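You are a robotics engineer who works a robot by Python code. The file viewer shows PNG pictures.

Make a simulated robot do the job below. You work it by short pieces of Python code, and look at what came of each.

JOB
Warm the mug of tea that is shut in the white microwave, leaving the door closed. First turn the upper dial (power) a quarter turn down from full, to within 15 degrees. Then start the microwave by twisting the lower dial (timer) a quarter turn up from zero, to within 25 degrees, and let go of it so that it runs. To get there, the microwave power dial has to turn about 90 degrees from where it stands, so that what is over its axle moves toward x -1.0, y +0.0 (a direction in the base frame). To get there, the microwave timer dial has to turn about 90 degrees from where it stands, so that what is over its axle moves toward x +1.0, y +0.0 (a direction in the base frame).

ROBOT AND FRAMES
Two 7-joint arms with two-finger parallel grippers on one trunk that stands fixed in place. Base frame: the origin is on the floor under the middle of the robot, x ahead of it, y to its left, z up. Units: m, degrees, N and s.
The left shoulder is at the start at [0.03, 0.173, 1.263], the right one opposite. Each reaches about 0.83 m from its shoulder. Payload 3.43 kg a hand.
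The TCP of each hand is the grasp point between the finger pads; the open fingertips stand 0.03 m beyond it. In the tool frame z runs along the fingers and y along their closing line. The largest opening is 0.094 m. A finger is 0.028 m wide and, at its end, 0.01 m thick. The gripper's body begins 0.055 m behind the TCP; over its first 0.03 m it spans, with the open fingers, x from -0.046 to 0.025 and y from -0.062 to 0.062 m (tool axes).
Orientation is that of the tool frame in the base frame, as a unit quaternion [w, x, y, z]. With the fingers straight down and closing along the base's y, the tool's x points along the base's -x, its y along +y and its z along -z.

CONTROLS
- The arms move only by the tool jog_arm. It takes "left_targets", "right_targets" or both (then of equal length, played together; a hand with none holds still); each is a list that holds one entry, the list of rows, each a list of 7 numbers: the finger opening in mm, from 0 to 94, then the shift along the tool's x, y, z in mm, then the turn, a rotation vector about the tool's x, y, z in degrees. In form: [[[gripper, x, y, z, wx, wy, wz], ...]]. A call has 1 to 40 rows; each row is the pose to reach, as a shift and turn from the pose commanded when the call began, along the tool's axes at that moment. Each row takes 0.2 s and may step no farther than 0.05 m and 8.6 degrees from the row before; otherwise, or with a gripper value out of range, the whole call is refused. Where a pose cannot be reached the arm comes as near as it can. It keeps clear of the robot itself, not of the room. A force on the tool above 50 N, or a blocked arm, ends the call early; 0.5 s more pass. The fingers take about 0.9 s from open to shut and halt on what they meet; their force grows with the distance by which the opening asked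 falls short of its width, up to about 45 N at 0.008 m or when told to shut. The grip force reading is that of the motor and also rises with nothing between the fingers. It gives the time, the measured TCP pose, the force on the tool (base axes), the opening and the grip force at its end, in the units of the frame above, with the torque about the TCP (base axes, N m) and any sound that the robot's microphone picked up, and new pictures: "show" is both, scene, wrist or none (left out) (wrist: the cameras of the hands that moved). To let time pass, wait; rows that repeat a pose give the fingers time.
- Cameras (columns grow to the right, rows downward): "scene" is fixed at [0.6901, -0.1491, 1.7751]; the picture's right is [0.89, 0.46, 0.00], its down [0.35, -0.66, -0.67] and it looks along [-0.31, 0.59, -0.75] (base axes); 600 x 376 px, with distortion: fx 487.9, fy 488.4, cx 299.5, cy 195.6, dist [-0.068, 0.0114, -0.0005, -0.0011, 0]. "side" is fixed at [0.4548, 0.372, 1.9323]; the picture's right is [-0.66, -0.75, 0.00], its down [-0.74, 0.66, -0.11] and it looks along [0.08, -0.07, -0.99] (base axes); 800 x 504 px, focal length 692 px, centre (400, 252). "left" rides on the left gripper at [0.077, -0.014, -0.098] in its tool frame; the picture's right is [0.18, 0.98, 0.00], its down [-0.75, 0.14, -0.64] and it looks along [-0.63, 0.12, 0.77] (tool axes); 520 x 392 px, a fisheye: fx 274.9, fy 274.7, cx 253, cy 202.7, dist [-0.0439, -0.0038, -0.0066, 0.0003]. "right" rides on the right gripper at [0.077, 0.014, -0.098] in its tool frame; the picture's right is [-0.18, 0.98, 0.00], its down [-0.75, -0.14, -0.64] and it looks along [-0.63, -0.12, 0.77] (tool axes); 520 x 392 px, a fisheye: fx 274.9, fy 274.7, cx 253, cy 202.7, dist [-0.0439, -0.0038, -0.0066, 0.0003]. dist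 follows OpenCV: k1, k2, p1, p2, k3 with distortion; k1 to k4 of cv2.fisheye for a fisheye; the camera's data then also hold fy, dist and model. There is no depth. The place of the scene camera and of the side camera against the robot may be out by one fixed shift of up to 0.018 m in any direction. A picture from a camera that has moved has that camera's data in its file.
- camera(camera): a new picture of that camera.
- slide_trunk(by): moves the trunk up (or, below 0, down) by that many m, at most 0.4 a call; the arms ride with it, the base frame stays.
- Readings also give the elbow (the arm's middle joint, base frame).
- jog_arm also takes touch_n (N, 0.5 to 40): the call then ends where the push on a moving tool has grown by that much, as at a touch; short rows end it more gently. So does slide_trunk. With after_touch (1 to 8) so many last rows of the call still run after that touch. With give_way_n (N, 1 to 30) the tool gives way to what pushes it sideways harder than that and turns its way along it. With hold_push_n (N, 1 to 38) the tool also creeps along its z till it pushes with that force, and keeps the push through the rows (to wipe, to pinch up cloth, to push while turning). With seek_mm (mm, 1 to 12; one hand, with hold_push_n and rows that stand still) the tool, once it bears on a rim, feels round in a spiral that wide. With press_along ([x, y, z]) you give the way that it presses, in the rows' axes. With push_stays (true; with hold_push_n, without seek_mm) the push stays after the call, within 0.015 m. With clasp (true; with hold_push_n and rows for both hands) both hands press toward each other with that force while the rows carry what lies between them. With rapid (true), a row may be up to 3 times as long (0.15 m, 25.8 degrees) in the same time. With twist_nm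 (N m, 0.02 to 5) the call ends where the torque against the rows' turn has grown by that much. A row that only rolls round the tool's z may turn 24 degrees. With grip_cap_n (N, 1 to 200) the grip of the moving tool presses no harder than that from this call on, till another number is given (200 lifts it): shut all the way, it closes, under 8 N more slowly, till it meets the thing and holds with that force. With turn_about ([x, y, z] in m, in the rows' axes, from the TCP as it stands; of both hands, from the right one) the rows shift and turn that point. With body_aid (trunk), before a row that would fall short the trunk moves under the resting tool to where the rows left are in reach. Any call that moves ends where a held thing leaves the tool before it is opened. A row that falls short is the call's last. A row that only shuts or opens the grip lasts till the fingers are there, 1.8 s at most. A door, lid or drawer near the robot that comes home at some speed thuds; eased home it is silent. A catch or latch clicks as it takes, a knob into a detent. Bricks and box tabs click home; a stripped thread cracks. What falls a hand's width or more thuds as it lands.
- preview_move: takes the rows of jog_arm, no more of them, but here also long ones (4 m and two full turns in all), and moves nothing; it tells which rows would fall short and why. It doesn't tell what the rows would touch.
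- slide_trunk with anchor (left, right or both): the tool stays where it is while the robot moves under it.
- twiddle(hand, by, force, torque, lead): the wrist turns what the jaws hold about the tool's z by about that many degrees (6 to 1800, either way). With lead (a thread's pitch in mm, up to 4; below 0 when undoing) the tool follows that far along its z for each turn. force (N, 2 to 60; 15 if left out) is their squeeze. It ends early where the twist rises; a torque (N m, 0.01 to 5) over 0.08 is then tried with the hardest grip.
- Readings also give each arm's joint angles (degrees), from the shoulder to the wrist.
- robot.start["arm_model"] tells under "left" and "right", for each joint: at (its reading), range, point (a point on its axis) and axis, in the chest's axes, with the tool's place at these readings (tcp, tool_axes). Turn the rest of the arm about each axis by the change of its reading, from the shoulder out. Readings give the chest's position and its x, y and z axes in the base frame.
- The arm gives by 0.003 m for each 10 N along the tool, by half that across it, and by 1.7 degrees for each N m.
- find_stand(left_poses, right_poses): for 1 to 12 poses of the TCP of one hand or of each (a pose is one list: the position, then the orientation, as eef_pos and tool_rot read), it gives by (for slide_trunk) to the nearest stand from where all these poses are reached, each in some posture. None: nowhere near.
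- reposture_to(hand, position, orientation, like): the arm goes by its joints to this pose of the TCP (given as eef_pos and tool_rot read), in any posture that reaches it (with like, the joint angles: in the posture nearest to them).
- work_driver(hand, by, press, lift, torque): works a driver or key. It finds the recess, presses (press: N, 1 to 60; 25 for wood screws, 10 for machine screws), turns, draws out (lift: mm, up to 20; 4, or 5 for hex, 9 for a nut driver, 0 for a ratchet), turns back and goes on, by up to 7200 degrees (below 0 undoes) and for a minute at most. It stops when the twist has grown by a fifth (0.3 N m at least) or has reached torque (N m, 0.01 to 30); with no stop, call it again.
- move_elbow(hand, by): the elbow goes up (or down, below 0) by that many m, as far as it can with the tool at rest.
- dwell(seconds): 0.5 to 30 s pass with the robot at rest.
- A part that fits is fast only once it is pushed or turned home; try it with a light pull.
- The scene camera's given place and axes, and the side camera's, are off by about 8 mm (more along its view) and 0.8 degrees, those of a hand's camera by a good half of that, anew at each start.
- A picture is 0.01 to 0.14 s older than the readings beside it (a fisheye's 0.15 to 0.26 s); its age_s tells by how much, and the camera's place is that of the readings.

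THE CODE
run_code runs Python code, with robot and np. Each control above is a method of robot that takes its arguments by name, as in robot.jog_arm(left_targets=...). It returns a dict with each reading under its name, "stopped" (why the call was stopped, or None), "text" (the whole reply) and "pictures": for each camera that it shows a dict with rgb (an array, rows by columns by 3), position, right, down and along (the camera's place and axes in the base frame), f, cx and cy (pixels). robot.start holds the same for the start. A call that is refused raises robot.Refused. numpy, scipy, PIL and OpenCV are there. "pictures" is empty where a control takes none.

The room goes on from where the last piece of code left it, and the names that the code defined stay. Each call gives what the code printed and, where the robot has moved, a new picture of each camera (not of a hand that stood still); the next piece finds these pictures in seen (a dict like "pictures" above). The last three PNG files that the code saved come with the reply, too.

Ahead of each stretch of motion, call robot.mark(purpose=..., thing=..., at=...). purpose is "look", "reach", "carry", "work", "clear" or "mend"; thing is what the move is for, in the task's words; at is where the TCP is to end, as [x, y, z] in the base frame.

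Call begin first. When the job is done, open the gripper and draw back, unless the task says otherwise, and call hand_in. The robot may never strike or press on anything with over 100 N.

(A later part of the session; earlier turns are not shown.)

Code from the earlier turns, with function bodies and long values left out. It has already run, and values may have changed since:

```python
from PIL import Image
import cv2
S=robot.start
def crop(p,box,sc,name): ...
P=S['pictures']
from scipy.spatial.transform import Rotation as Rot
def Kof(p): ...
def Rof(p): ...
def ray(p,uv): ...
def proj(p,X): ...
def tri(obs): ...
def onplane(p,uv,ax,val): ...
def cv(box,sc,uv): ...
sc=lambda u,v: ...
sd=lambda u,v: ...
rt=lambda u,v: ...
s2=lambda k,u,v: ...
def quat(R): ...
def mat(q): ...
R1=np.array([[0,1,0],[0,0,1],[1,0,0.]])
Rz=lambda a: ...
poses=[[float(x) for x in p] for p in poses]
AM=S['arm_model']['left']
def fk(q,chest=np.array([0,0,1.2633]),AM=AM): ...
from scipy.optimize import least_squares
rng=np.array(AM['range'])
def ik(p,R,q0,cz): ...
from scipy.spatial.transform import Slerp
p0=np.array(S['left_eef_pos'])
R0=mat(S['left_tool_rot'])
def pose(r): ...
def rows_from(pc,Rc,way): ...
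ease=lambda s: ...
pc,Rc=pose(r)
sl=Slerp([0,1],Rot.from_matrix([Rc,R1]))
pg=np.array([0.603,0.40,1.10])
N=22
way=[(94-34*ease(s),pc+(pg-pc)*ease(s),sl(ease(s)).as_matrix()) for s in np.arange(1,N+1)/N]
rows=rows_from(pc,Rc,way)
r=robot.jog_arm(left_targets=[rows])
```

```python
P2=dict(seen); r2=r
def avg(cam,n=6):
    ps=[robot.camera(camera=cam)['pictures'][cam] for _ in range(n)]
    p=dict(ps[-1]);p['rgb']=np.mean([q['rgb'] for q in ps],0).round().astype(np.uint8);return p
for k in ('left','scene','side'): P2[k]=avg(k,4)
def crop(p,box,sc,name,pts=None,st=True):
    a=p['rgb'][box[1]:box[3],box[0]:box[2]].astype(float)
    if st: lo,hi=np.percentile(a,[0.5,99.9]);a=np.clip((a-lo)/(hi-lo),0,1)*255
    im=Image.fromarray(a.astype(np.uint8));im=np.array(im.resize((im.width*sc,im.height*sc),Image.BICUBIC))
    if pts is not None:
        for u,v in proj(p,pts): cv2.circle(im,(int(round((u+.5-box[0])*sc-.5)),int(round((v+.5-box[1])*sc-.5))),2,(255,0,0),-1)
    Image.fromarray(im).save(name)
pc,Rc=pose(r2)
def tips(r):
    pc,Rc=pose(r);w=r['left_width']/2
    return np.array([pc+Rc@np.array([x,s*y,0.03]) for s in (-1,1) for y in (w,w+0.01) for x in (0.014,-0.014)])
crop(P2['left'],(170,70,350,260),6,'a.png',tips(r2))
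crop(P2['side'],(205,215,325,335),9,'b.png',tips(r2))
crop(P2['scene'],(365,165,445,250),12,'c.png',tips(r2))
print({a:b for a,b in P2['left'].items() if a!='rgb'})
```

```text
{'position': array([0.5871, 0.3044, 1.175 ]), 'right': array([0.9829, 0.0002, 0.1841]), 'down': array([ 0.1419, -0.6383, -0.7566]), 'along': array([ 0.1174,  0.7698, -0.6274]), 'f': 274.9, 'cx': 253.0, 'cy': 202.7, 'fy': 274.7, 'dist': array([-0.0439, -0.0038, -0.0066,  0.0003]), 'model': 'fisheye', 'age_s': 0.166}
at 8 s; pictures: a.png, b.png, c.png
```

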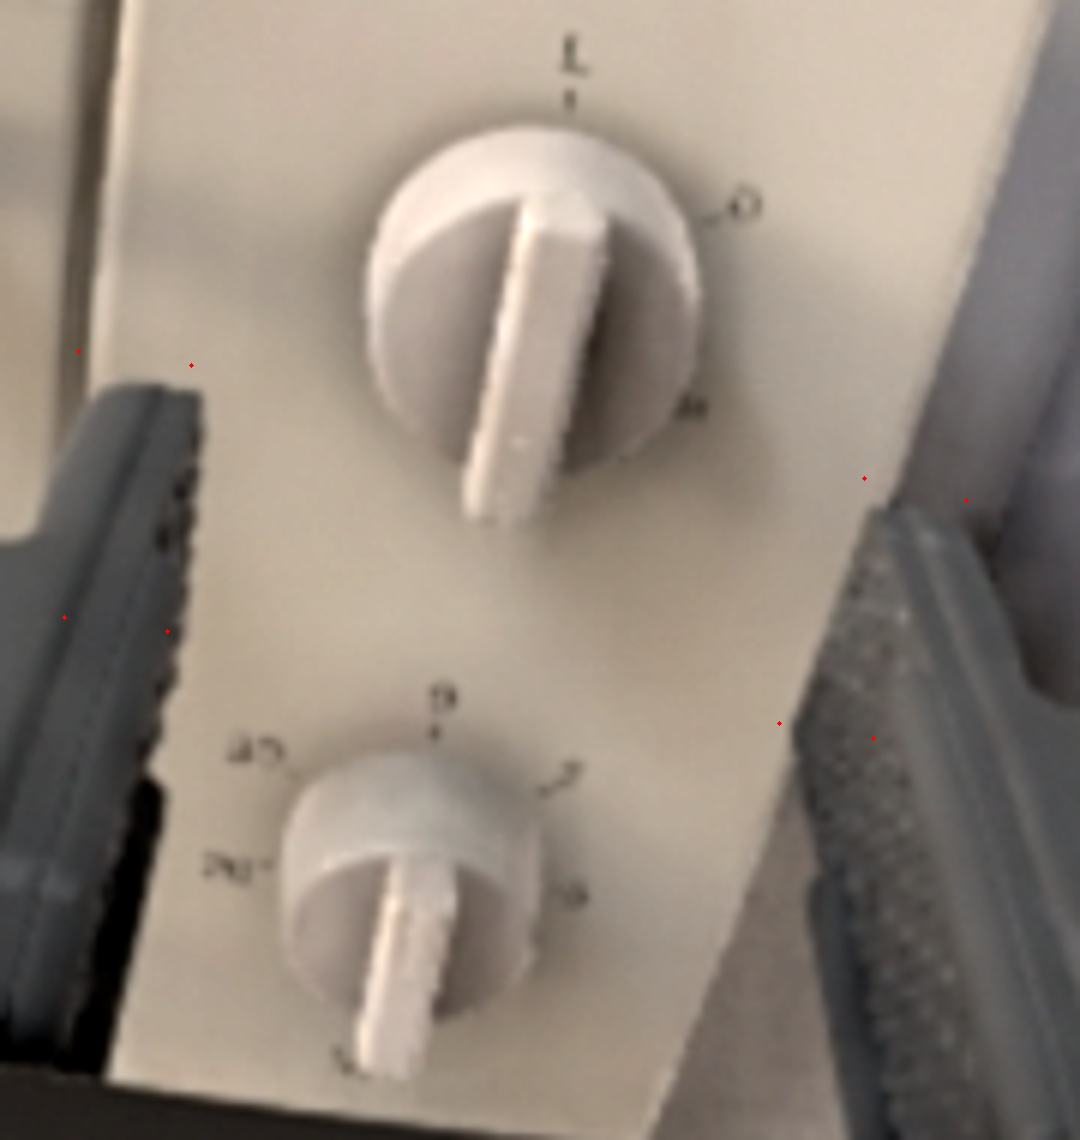

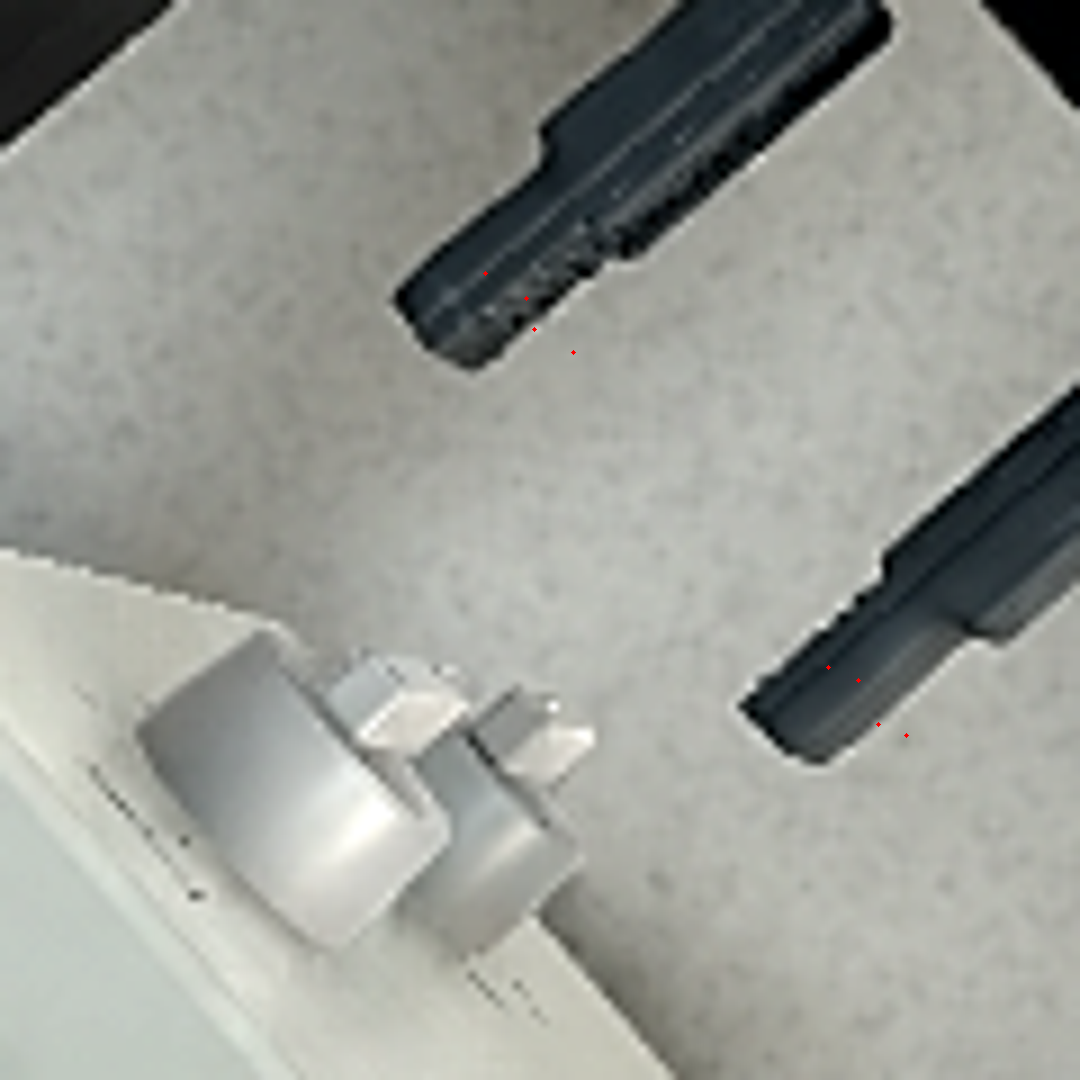

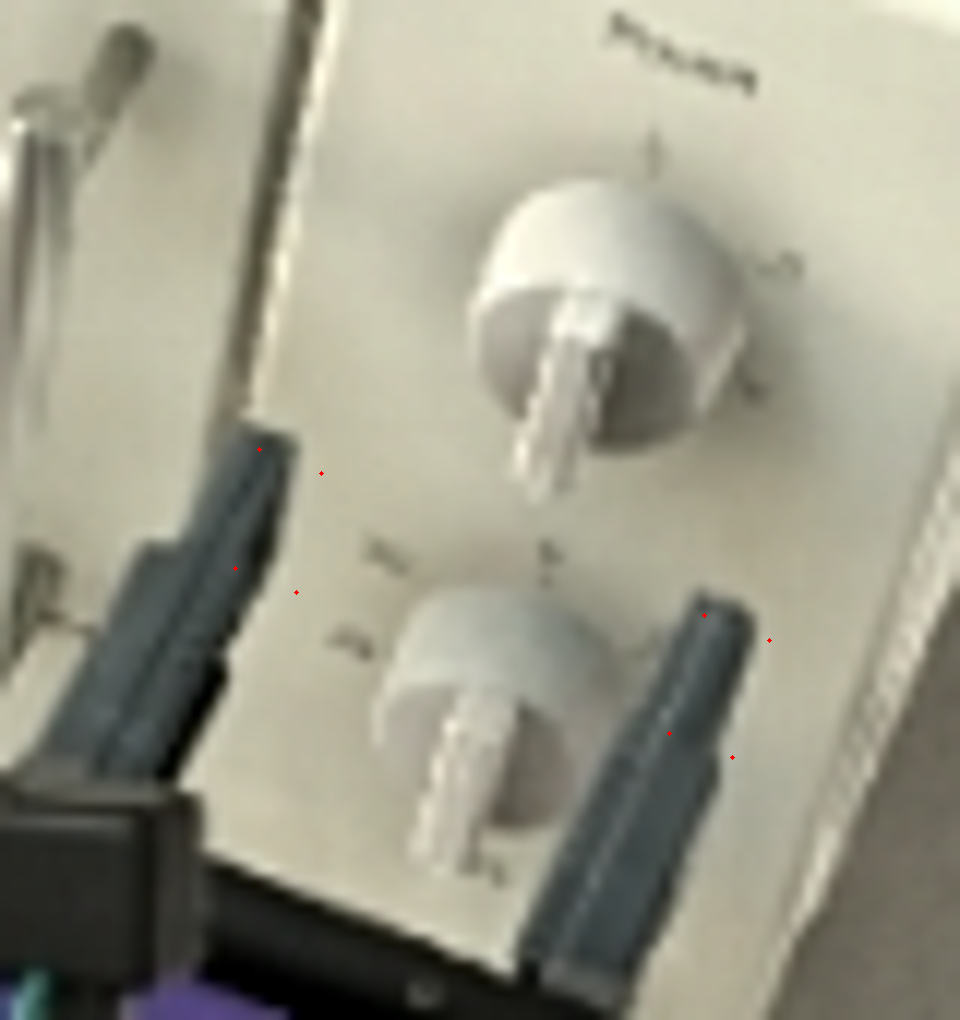

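```python
def adj(p,d):
    q=dict(p);R=Rot.from_rotvec(np.radians(d[3:])).as_matrix()
    q['position']=p['position']+d[:3]/1000
    for k in ('right','down','along'): q[k]=R@p[k]
    return q
L=lambda u,v:np.array(cv((170,70),6,(u,v)));D=lambda u,v:np.array(cv((205,215),9,(u,v)));C=lambda u,v:np.array(cv((365,165),12,(u,v)))
pc2,Rc2=pose(r2);w=r2['left_width']/2
T=lambda x,y,z=0.0295:pc2+Rc2@np.array([x,y,z])
def model(x):
    cl,cd,cc=adj(P2['left'],x[:6]),adj(P2['side'],x[6:12]),adj(P2['scene'],x[12:18])
    X,Yb,Yf,Yp,Z1,Z2,h1,h2,ra,rb,fw,ft,xr,xl,zt,zb=x[18:]/1000
    o=[(cl,T(fw,-w),L(202,392),.7),(cl,T(fw,w),L(878,508),.7),(cl,T(-fw,w),L(792,735),1),
       (cd,T(fw,w+ft),D(390,298),.5),(cd,T(fw,w),D(425,345),.7),(cd,T(-fw,w),D(475,372),.7),(cd,T(fw,-w),D(738,708),.5),(cd,T(-fw,-w-ft),D(820,768),.7),
       (cc,T(fw,-w-ft),C(245,422),.5),(cc,T(fw,-w),C(297,440),.5),(cc,T(fw,w),C(700,592),.5),(cc,T(fw,w+ft),C(755,610),.5),
       (cl,[X,Yb,Z1+h1],L(563,233),.7),(cl,[X,Yb,Z1-h1],L(497,522),.7),(cl,[X,Yf,Z1+h1],L(565,197),1),
       (cl,[X,Yb,Z2+h2],L(420,905),.7),(cl,[X,Yb,Z2-h2],L(385,1078),.7),
       (cd,[X,Yb,Z1+h1],D(391,674),.5),(cd,[X,Yf,Z1+h1],D(341,718),.5),(cd,[X-.004,Yb,Z1-h1],D(468,708),.7),
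       (cd,[X,Yb,Z2+h2],D(535,702),.5),(cd,[X,Yf,Z2+h2],D(485,748),.5),(cd,[X-.004,Yb,Z2-h2],D(597,738),.7),
       (cd,[X+ra,Yp,Z1],D(135,730),1),(cd,[X-ra,Yp,Z1],D(330,950),1),(cd,[X-rb,Yp,Z2],D(465,962),1),
       (cc,[X,Yb,Z1+h1],C(578,335),.7),(cc,[X,Yb,Z1-h1],C(533,495),.7),(cc,[X,Yb,Z2+h2],C(472,735),.7),(cc,[X,Yb,Z2-h2],C(430,870),.7),
       (cc,[xr,Yp,zt],sc(795,285)[1],1),(cd,[xr,Yp,zt],sd(103,147)[1],1),(cl,[xr,Yp,zt],(351,42),1.5),
       (cc,[xl,Yp,zt],sc(390,145)[1],1),(cd,[xl,Yp,zt],sd(527,675)[1],1),(cl,[xl,Yp,zt],(198,13),1.5),
       (cc,[xr,Yp,zb],sc(612,862)[1],1),(cd,[xr,Yp,zb],sd(465,240)[1],1),(cc,[xl,Yp,zb],sc(272,728)[1],1),(cd,[xl,Yp,zb],sd(797,637)[1],1)]
    res=[(proj(c,p)[0]-np.array(u))/s for c,p,u,s in o]
    for Z,rr,pts in ((Z1,ra,[(381,330),(400,268),(450,220),(500,199),(630,222),(675,275),(690,370),(650,432),(600,465),(565,476),(400,400)]),(Z2,rb,[(293,935),(310,888),(350,862),(480,872),(520,915),(525,965),(485,1003),(445,1018)])):
        for uv in pts:
            q=onplane(cl,L(*uv),1,Yf);res.append([(np.hypot(q[0]-X,q[2]-Z)-rr)/0.0007])
    pr=np.r_[[3,3,3,.4,.4,.4],[8,8,10,.7,.7,.7]*2]
    res.append(x[:18]/pr);res.append([(fw-.013)/.001,(ft-.009)/.001])
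    return np.concatenate(res)
x0=np.r_[np.zeros(18),603,470,478,500,1100,1000,18,16,19,17,13,9,658,548,1173,922.]
ba=least_squares(model,x0,loss='soft_l1');print(ba.x[:18].reshape(3,6).round(2))
sg=np.sqrt(np.diag(np.linalg.inv(ba.jac.T@ba.jac)))
for n,v,s in zip('X,Yb,Yf,Yp,Z1,Z2,h1,h2,ra,rb,fw,ft,xr,xl,zt,zb'.split(','),ba.x[18:],sg[18:]): print(n,round(v,1),round(s,1))
print(ba.fun.round(1))
```

```text
[[ -0.58   1.03   1.55  -0.21   0.15   0.32]
 [  3.83 -11.85 -27.17   0.09   0.26   0.25]
 [  1.08   5.59 -21.63   0.42  -0.07   0.06]]
X 602.2 0.3
Yb 460.1 0.7
Yf 469.8 0.8
Yp 493.0 1.1
Z1 1105.3 0.6
Z2 1013.1 1.4
h1 17.2 0.4
h2 17.4 0.7
ra 17.1 0.3
rb 16.8 0.4
fw 13.2 0.4
ft 9.2 0.5
xr 653.4 1.0
xl 549.3 0.9
zt 1174.6 1.1
zb 936.0 3.9
[ 0.3  0.2 -0.2 -0.5  0.5  0.1 -0.2  0.2  1.7  1.2  0.3  0.3  0.1 -0.8
 -0.7 -0.1 -0.1 -0.2  1.1  0.5 -1.  -0.5  0.   0.3  1.  -0.7  1.6 -0.3
 -0.1  0.3  0.5 -0.6  0.3 -0.9  0.8 -1.1 -1.3  0.5  0.4 -0.3  0.2  0.6
 -0.5  0.5  0.5 -0.2  0.7  1.7 -2.  -0.4 -0.7 -1.2 -0.2  0.8  0.4  0.
  0.2 -0.2  1.  -0.3 -0.2 -0.3 -1.5 -0.2 -0.3  0.7 -0.1 -0.1  1.1 -1.
  0.1 -0.5 -1.7 -0.4 -0.3  0.2 -0.2  0.1  0.2 -0.2 -0.8 -0.5 -0.2  0.2
  0.6  0.2  0.5 -0.1 -0.2 -0.1 -1.3 -1.  -0.3  0.2  0.6  0.2  0.7 -0.5
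 -0.6 -0.2  0.3  0.5 -0.5  0.4  0.8  0.5 -1.5 -2.7  0.1  0.4  0.4  0.1
  0.7 -2.2  0.6 -0.1  0.1  0.2  0.2]
at 8 s; pictures: none, as the robot has not moved
```

```python
pc,Rc=pose(r);pg=np.array([0.6022,0.456,1.1053])
robot.mark(purpose='reach',thing='microwave power dial',at=pg.tolist())
N=6
way=[(60-10*s,pc+(pg-pc)*np.array([min(1,1.5*s),s,min(1,1.5*s)]),R1) for s in np.arange(1,N+1)/N]
r=robot.jog_arm(left_targets=[rows_from(pc,Rc,way)],touch_n=6);print(r['text'])
r3=r;P3={k:avg(k,4) for k in ('left','scene','side')}
def knob(X,Z,rr,Y): return [[X+rr*np.cos(a),Y,Z+rr*np.sin(a)] for a in np.radians(np.arange(0,360,20))]
X,Yb,Yf,Yp,Z1,Z2,h1,h2,ra,rb=ba.x[18:28]/1000
pts=np.r_[tips(r),knob(X,Z1,ra,Yf),[[X,Yb,Z1+h1],[X,Yb,Z1-h1]]]
crop(adj(P3['left'],ba.x[:6]),(170,70,350,260),6,'a.png',pts)
crop(adj(P3['side'],ba.x[6:12]),(200,240,320,360),9,'b.png',pts)
crop(adj(P3['scene'],ba.x[12:18]),(375,160,455,245),12,'c.png',pts)
```

```text
time_s: 10.2
left_eef_pos: [0.6042, 0.457, 1.1048]
left_tool_rot: [-0.498, 0.502, 0.502, 0.497]
left_contact_force: [-0.6, -0.6, -0.1]
left_torque: [0.0, -0.02, 0.01]
left_width: 0.0516
left_finger_force: 0.1
left_joint angles: [1.3, 57.0, -10.1, 55.7, -102.7, 88.3, -66.0]
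left_elbow: [0.3193, 0.2348, 1.1984]
right_eef_pos: [0.4289, 0.0155, 1.0856]
right_tool_rot: [-0.001, -0.001, 1.0, 0.0]
right_contact_force: [1.0, 0.2, 0.5]
right_torque: [0.01, -0.02, 0.0]
right_width: 0.094
right_finger_force: 0.0
right_joint angles: [-35.3, 30.8, -3.9, 87.8, -15.6, 73.0, 38.0]
right_elbow: [0.1927, -0.1588, 1.3449]
left joints allow a turn about the tool's z of: [100.0, -240.0]
trunk travel left (down, up): [-0.18, 0.23]
chest position: [0.0006, 0.0011, 1.062]
chest axes: [[1.0, 0.0, -0.0001], [0.0, 1.0, -0.0001], [0.0001, 0.0001, 1.0]]
at 10 s; pictures: scene, left, side, a.png, b.png, c.png
```

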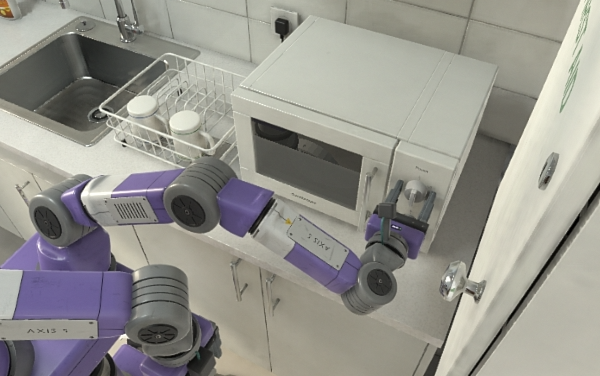

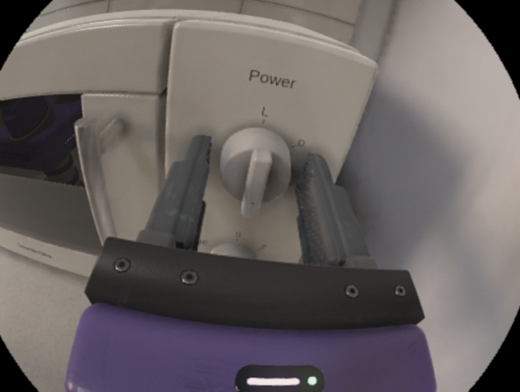

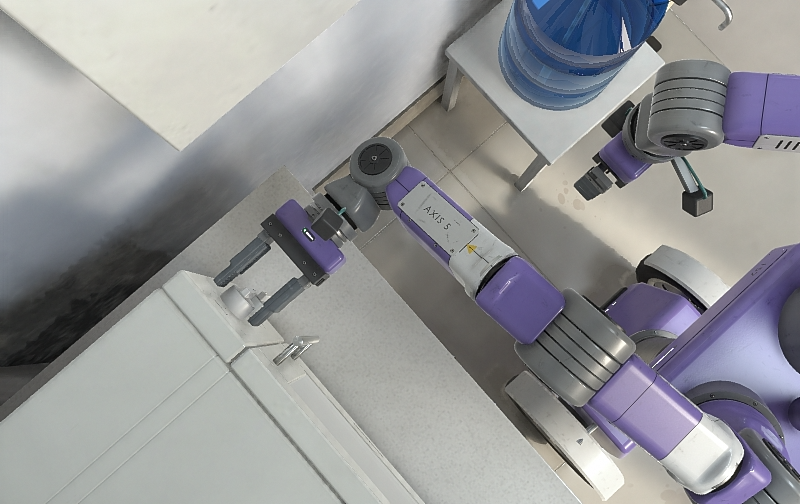

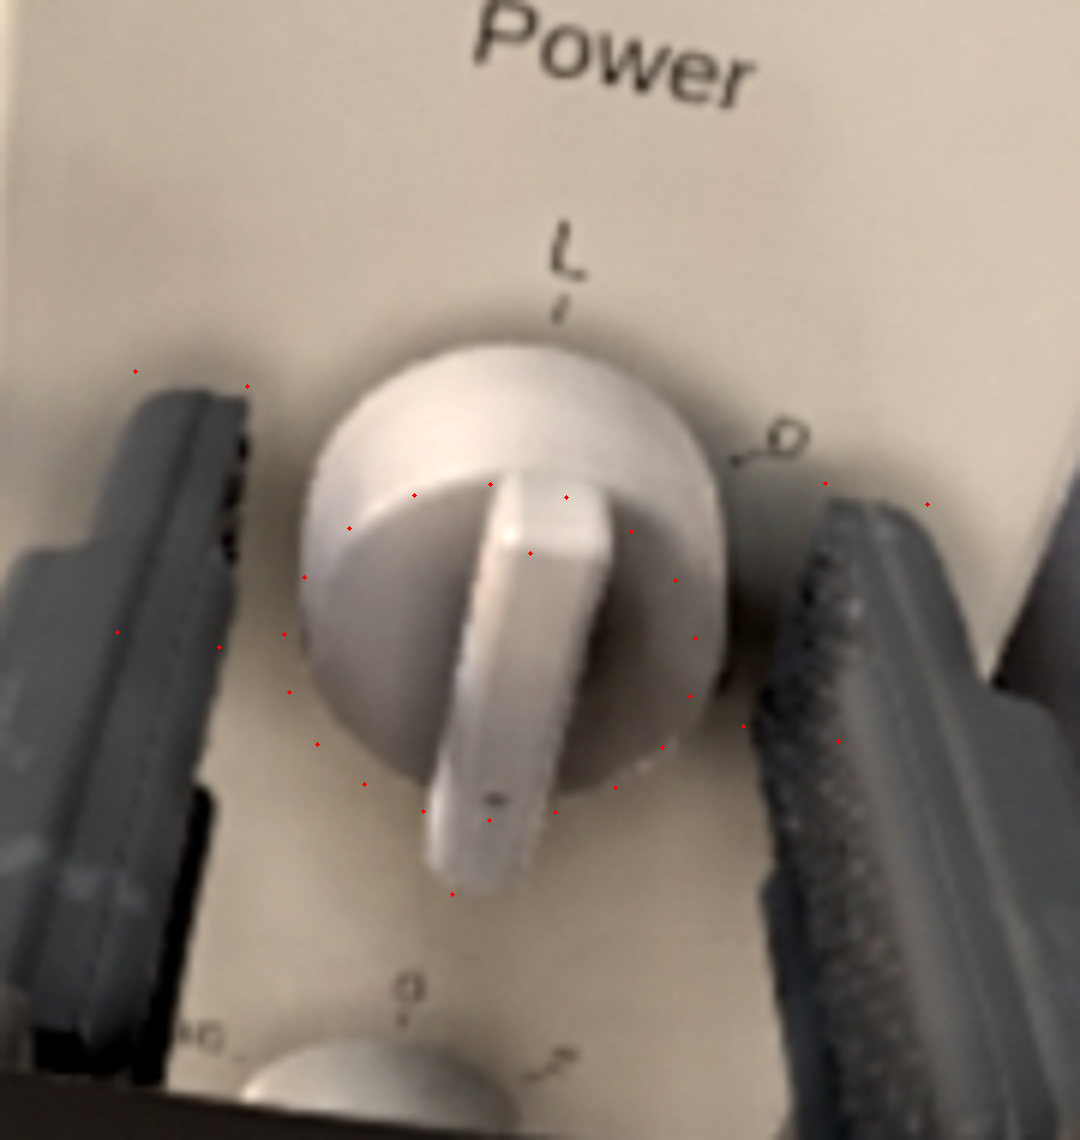

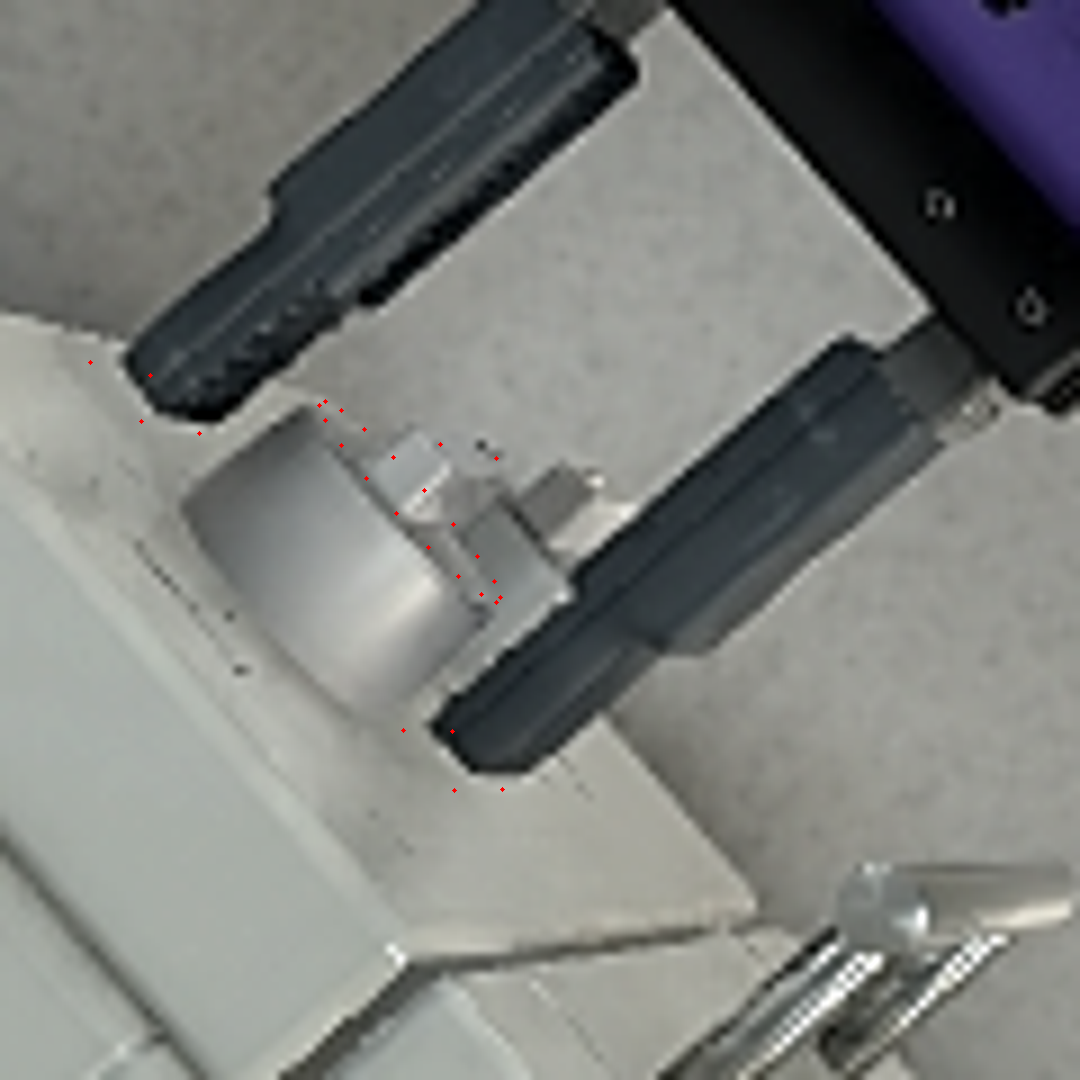

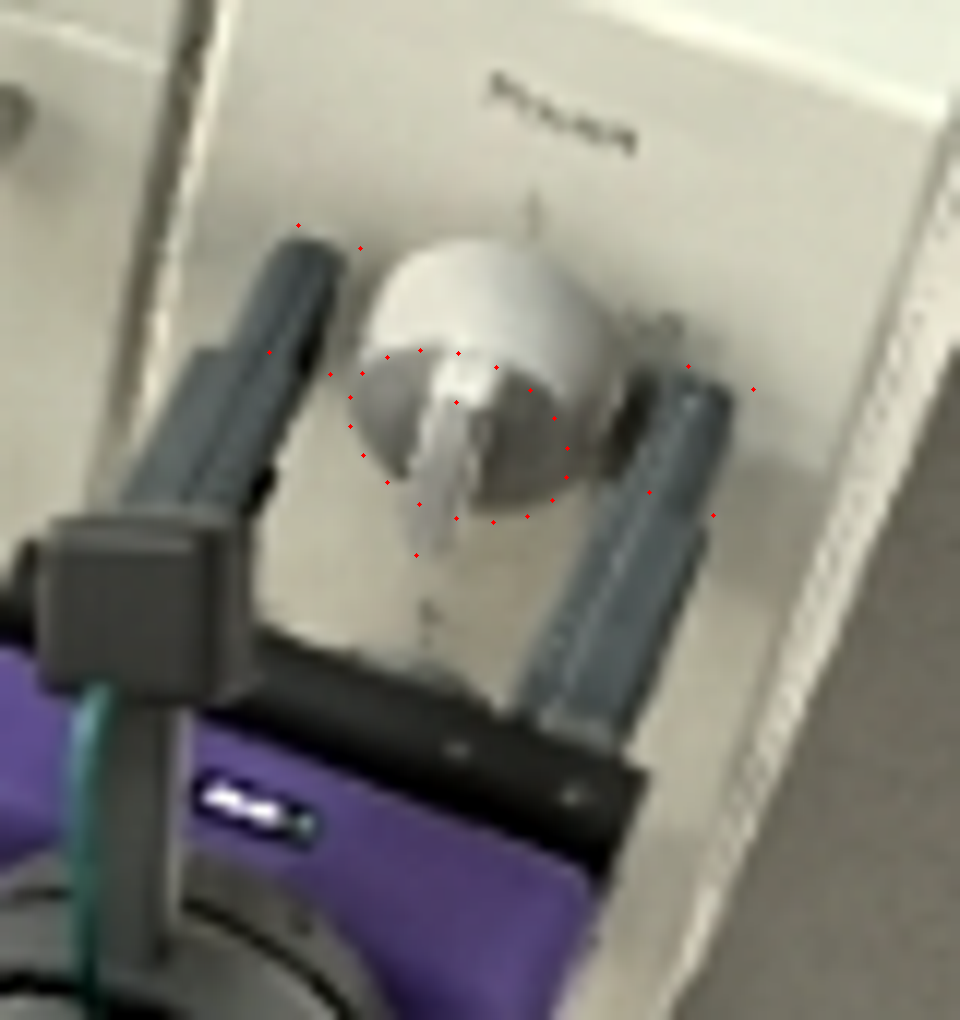

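```python
pc3,Rc3=pose(r3);w3=r3['left_width']/2
D3=lambda u,v:np.array(cv((200,240),9,(u,v)));C3=lambda u,v:np.array(cv((375,160),12,(u,v)))
def model3(x):
    res=[model(x[:34])];off=x[34:37]/1000
    cl,cd,cc=adj(P3['left'],x[:6]+np.r_[x[34:37],0,0,0]),adj(P3['side'],x[6:12]),adj(P3['scene'],x[12:18])
    X,Yb,Yf,Yp,Z1,Z2,h1,h2,ra,rb,fw,ft,xr,xl,zt,zb=x[18:34]/1000
    T=lambda a,b,z=0.0295:pc3+off+Rc3@np.array([a,b,z]);w=w3
    o=[(cl,T(fw,-w),L(248,398),.7),(cl,T(fw,w),L(832,498),.7),(cl,T(-fw,w),L(750,725),1),
       (cd,T(fw,w+ft),D3(120,360),.5),(cd,T(fw,w),D3(155,408),.7),(cd,T(-fw,w),D3(215,424),.7),(cd,T(fw,-w),D3(428,724),.5),(cd,T(-fw,-w-ft),D3(525,773),.7),
       (cc,T(fw,-w-ft),C3(290,232),.5),(cc,T(fw,-w),C3(345,252),.5),(cc,T(fw,w+ft),C3(735,388),.7),
       (cl,[X,Yb,Z1+h1],L(553,552),.7),(cl,[X,Yb,Z1-h1],L(472,888),.7),(cl,[X,Yf,Z1+h1],L(553,480),1)]
    res+=[(proj(c,p)[0]-np.array(u))/s for c,p,u,s in o]
    for uv in [(322,580),(360,532),(420,492),(480,478),(630,503),(690,555),(720,640),(700,715),(650,765),(570,793),(400,772),(340,715),(313,650)]:
        q=onplane(cl,L(*uv),1,Yf);res.append([(np.hypot(q[0]-X,q[2]-Z1)-ra)/0.0005])
    res.append(x[34:37]/2.5)
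    return np.concatenate(res)
b3=least_squares(model3,np.r_[ba.x,0,0,0],loss='soft_l1');print(b3.x[:18].reshape(3,6).round(2),b3.x[34:])
for n,v in zip('X,Yb,Yf,Yp,Z1,Z2,h1,h2,ra,rb,fw,ft,xr,xl,zt,zb'.split(','),b3.x[18:]): print(n,round(v,1),end='; ')
X,Yb,Yf,Yp,Z1,Z2,h1,h2,ra,rb=b3.x[18:28]/1000
print('\ndial in tool',Rc3.T@(np.array([X,Yf,Z1])-pc3-b3.x[34:]/1000)*1000, 'panel',(Yp-pc3[1]-b3.x[35]/1000)*1000)
print(b3.fun[len(ba.fun):].round(1))
cl=adj(P3['left'],b3.x[:6]+np.r_[b3.x[34:37],0,0,0])
a,b=onplane(cl,L(553,552),1,Yb),onplane(cl,L(472,888),1,Yb);print('bar angle',np.degrees(np.arctan2((a-b)[0],(a-b)[2])))
print(robot.preview_move(left_targets=[[[0,0,0,0,0,0,-90]]])['text'])
```

```text
[[ -1.15   1.58   1.47  -0.26   0.1    0.2 ]
 [  3.57 -11.19 -30.06   0.04   0.22   0.35]
 [  1.16  10.96 -24.33   0.26  -0.09   0.15]] [-1.7197 -2.3804  0.3234]
X 602.1; Yb 459.9; Yf 470.3; Yp 492.8; Z1 1105.3; Z2 1013.0; h1 17.0; h2 17.5; ra 17.0; rb 16.7; fw 13.2; ft 9.0; xr 652.9; xl 549.3; zt 1174.2; zb 935.9; 
dial in tool [ 0.3432 -0.3152 15.6798] panel 38.15887061544492
[-0.  -0.2 -1.2 -0.9 -0.2 -0.1 -0.   0.2  1.6  1.   0.7  0.3 -0.   0.1
 -1.   0.8 -0.4  0.3 -0.2  0.4 -0.3  0.8  0.6 -0.7  0.8 -1.1 -0.  -0.2
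  0.2 -0.1  0.2 -0.1  0.5  0.6  0.8  0.9  0.4 -1.5 -1.3 -1.5 -0.6 -0.7
 -1.   0.1]
bar angle 0.09335798970118328
every row is in reach
at 10 s; pictures: scene, side
```

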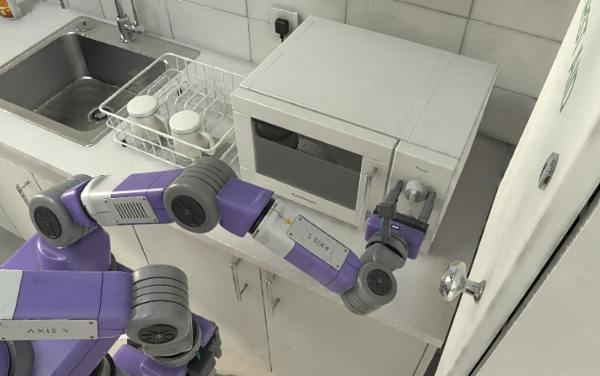

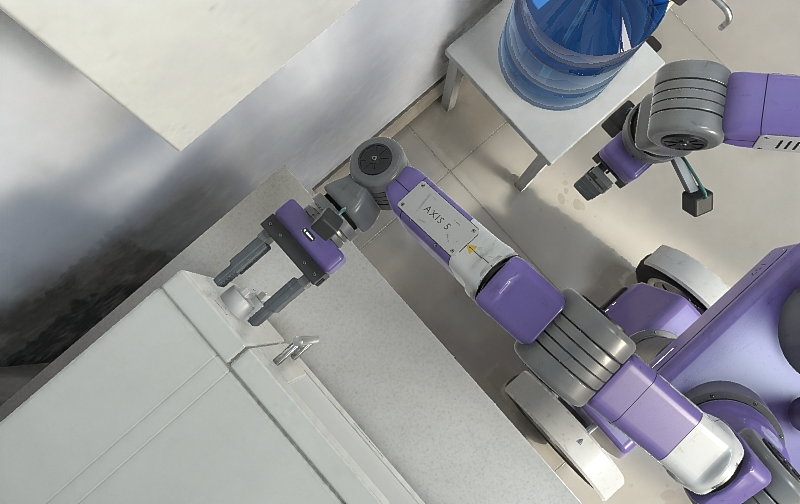

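```python
robot.mark(purpose='work',thing='microwave power dial',at=pc3.tolist())
r=robot.jog_arm(left_targets=[[[0,0,0,0,0,0,0]]],grip_cap_n=22);print(r['text'])
```

```text
time_s: 11.6
left_eef_pos: [0.6044, 0.4569, 1.1038]
left_tool_rot: [-0.498, 0.502, 0.502, 0.497]
left_contact_force: [0.9, -0.2, 0.6]
left_mean force: [0.05, -0.06, 0.13]
left_torque: [-0.03, 0.03, 0.33]
left_width: 0.0386
left_finger_force: 23.0
left_joint angles: [1.2, 56.8, -10.1, 56.0, -102.7, 88.4, -65.8]
left_elbow: [0.3193, 0.2348, 1.1984]
right_eef_pos: [0.4289, 0.0154, 1.0856]
right_tool_rot: [-0.001, -0.001, 1.0, 0.0]
right_contact_force: [-0.6, -0.1, -0.1]
right_mean force: [0.0, -0.06, 0.06]
right_torque: [-0.02, 0.04, 0.01]
right_width: 0.094
right_finger_force: 0.0
right_joint angles: [-35.3, 30.8, -3.9, 87.8, -15.6, 73.0, 38.0]
right_elbow: [0.1927, -0.1588, 1.3449]
left joints allow a turn about the tool's z of: [100.0, -240.0]
trunk travel left (down, up): [-0.18, 0.23]
chest position: [0.0005, 0.001, 1.062]
chest axes: [[1.0, 0.0, 0.0], [0.0, 1.0, 0.0], [0.0, 0.0, 1.0]]
at 12 s; pictures: scene, left, side
```

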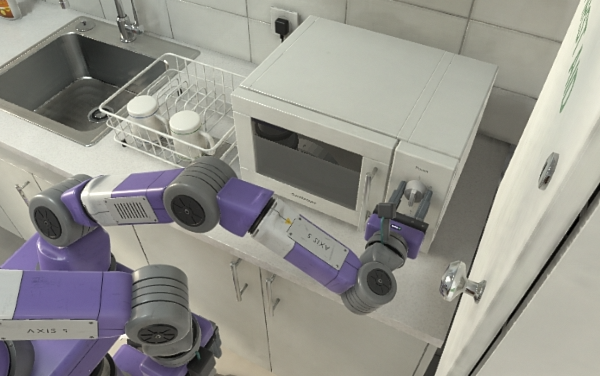

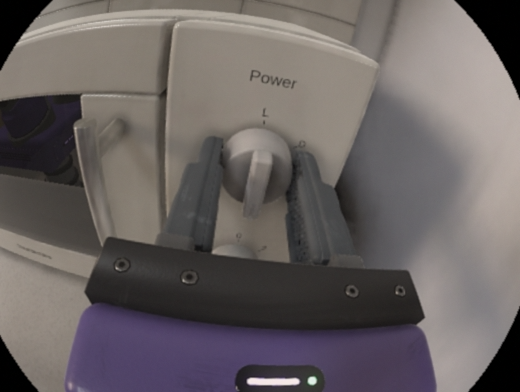

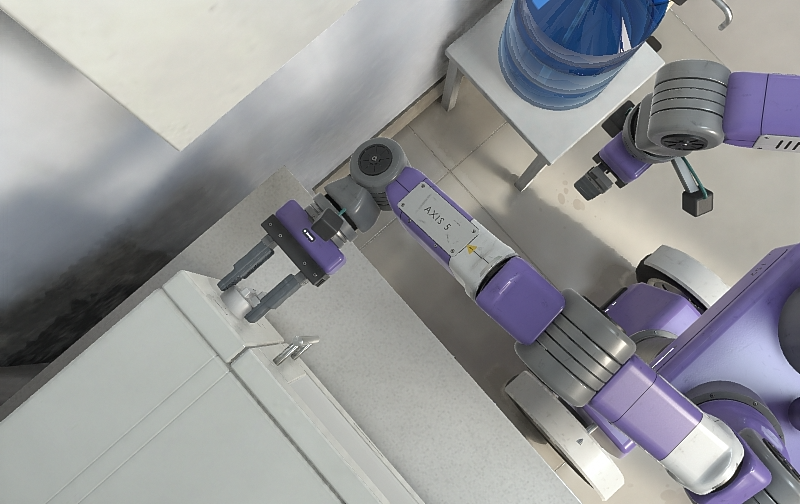

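```python
r4=r;P4={'left':avg('left',3)}
robot.mark(purpose='work',thing='microwave power dial',at=list(map(float,r['left_eef_pos'])))
N=12
rows=[[0,0,0,0,0,0,float(-90*ease(s))] for s in np.arange(1,N+1)/N]
r=robot.jog_arm(left_targets=[rows],twist_nm=0.8);print(r['text'])
r5=r;P5={k:avg(k,3) for k in ('left','scene','side')}
print(np.degrees(Rot.from_matrix(pose(r4)[1].T@pose(r5)[1]).as_rotvec()))
crop(P4['left'],(190,100,330,240),6,'a.png');crop(P5['left'],(190,100,330,240),6,'b.png');crop(P5['scene'],(375,160,455,245),10,'c.png')
```

```text
time_s: 14.3
left_eef_pos: [0.6043, 0.4569, 1.1036]
left_tool_rot: [-0.001, 0.0, 0.708, 0.706]
left_contact_force: [-1.4, 1.8, -0.5]
left_torque: [-0.11, 0.04, 0.0]
left_width: 0.0386
left_finger_force: 22.3
left_joint angles: [4.0, 56.5, -3.9, 56.2, -107.7, 90.9, 23.8]
left_elbow: [0.3181, 0.2457, 1.193]
right_eef_pos: [0.4287, 0.0156, 1.0857]
right_tool_rot: [-0.001, -0.001, 1.0, 0.0]
right_contact_force: [0.2, 0.2, 0.0]
right_torque: [0.0, -0.01, 0.01]
right_width: 0.094
right_finger_force: 0.1
right_joint angles: [-35.3, 30.7, -3.9, 87.6, -15.6, 73.2, 37.9]
right_elbow: [0.1907, -0.1565, 1.3419]
left joints allow a turn about the tool's z of: [190.0, -150.0]
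trunk travel left (down, up): [-0.18, 0.23]
chest position: [0.0004, 0.0012, 1.0611]
chest axes: [[1.0, 0.0, 0.0001], [0.0, 1.0, -0.0002], [-0.0001, 0.0002, 1.0]]
heard: click
[ -0.259    0.2967 -89.9763]
at 14 s; pictures: scene, left, side, a.png, b.png, c.png
```

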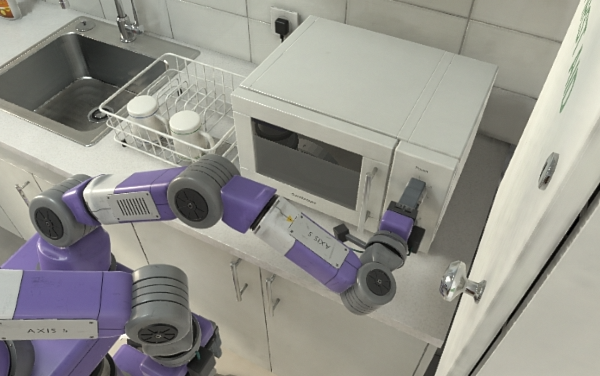

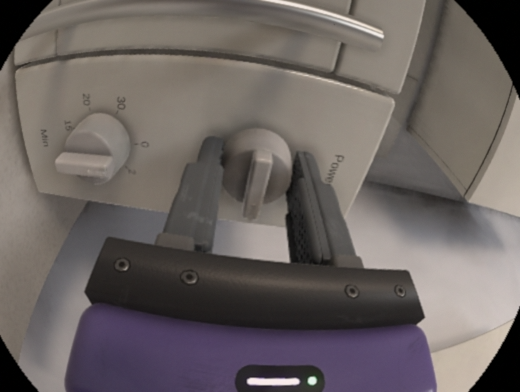

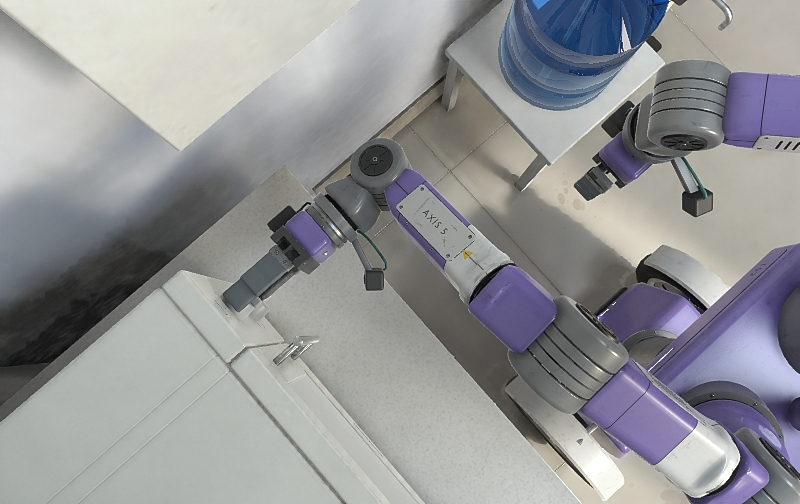

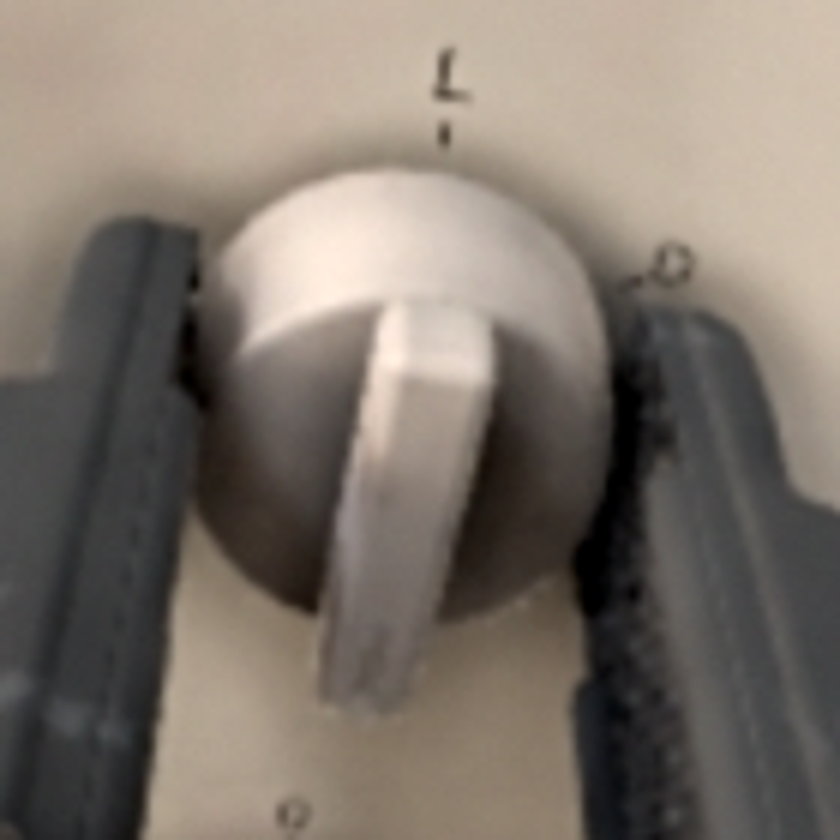

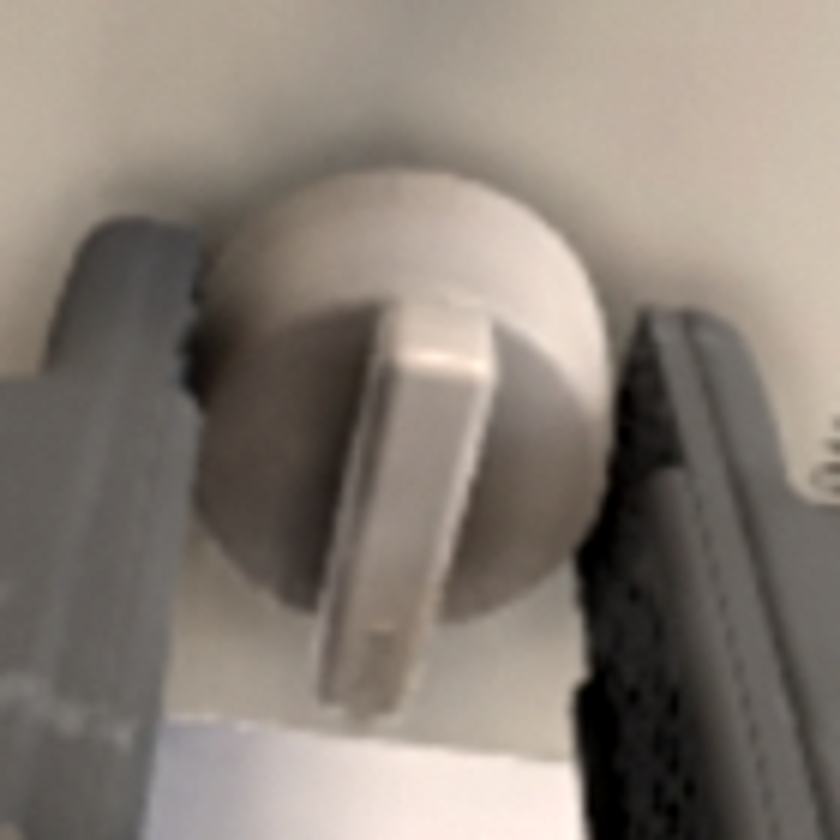

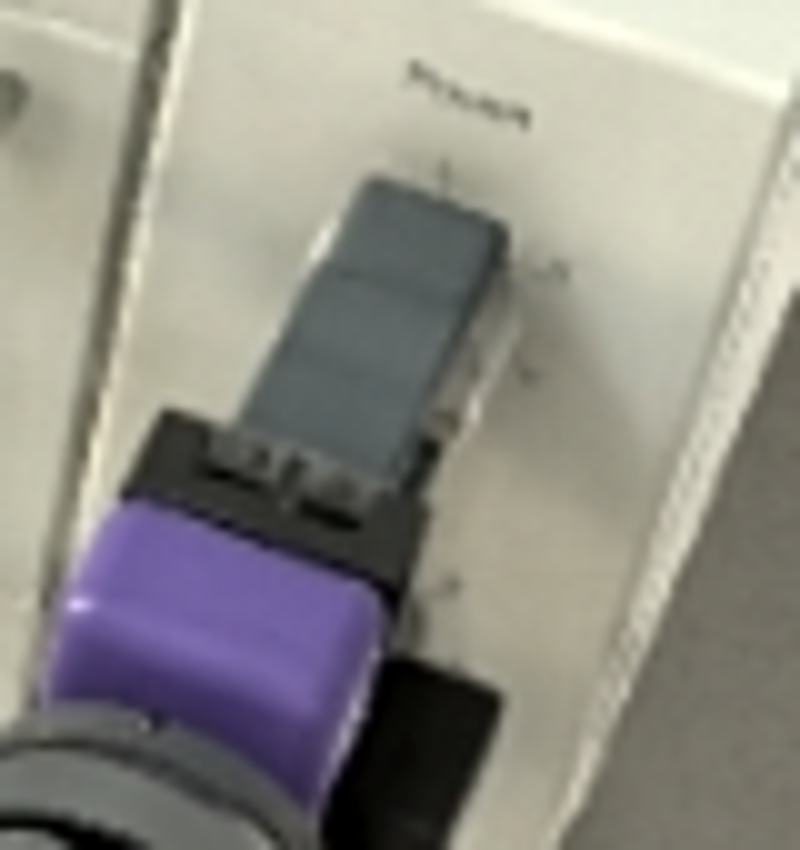

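```python
def handcam(p,r,x=b3.x):
    _,R=pose(r);M=R@Rc2.T
    return adj(p,np.r_[M@x[:3],M@x[3:6]])
pc5,Rc5=pose(r5);cl5=handcam(P5['left'],r5)
B=lambda u,v:np.array(cv((190,100),6,(u,v)))
def fitc(c,uvs,rr,y0):
    def f(x): return [np.hypot(*(onplane(c,uv,1,x[1])-x)[[0,2]])-rr for uv in uvs]
    x=np.mean([onplane(c,uv,1,y0) for uv in uvs],0)
    def g(z): return np.array(f(np.array([z[0],y0,z[1]])))*1000
    s=least_squares(g,x[[0,2]],x_scale=.001);return s.x,s.fun.round(1)
Yf5=pc5[1]+0.0157
up,e=fitc(cl5,[B(*uv) for uv in [(240,358),(300,318),(370,298),(510,325),(570,375),(605,450),(590,525),(530,592),(450,622),(300,607),(235,562),(200,490)]],0.017,Yf5)
print(up,e,pc5)
crop(cl5,(30,85,170,205),8,'a.png',np.r_[knob(up[0],up[1]-0.0923,0.017,Yf5),[[up[0],Yf5-.0104,up[1]-.0923+s*.017] for s in (-1,1)]])
```

```text
[0.603  1.1031] [ 0.  -0.1 -0.1 -0.3 -0.3  0.1 -0.  -0.  -0.4 -0.2 -0.  -0.2] [0.6043 0.4569 1.1036]
at 14 s; pictures: a.png
```

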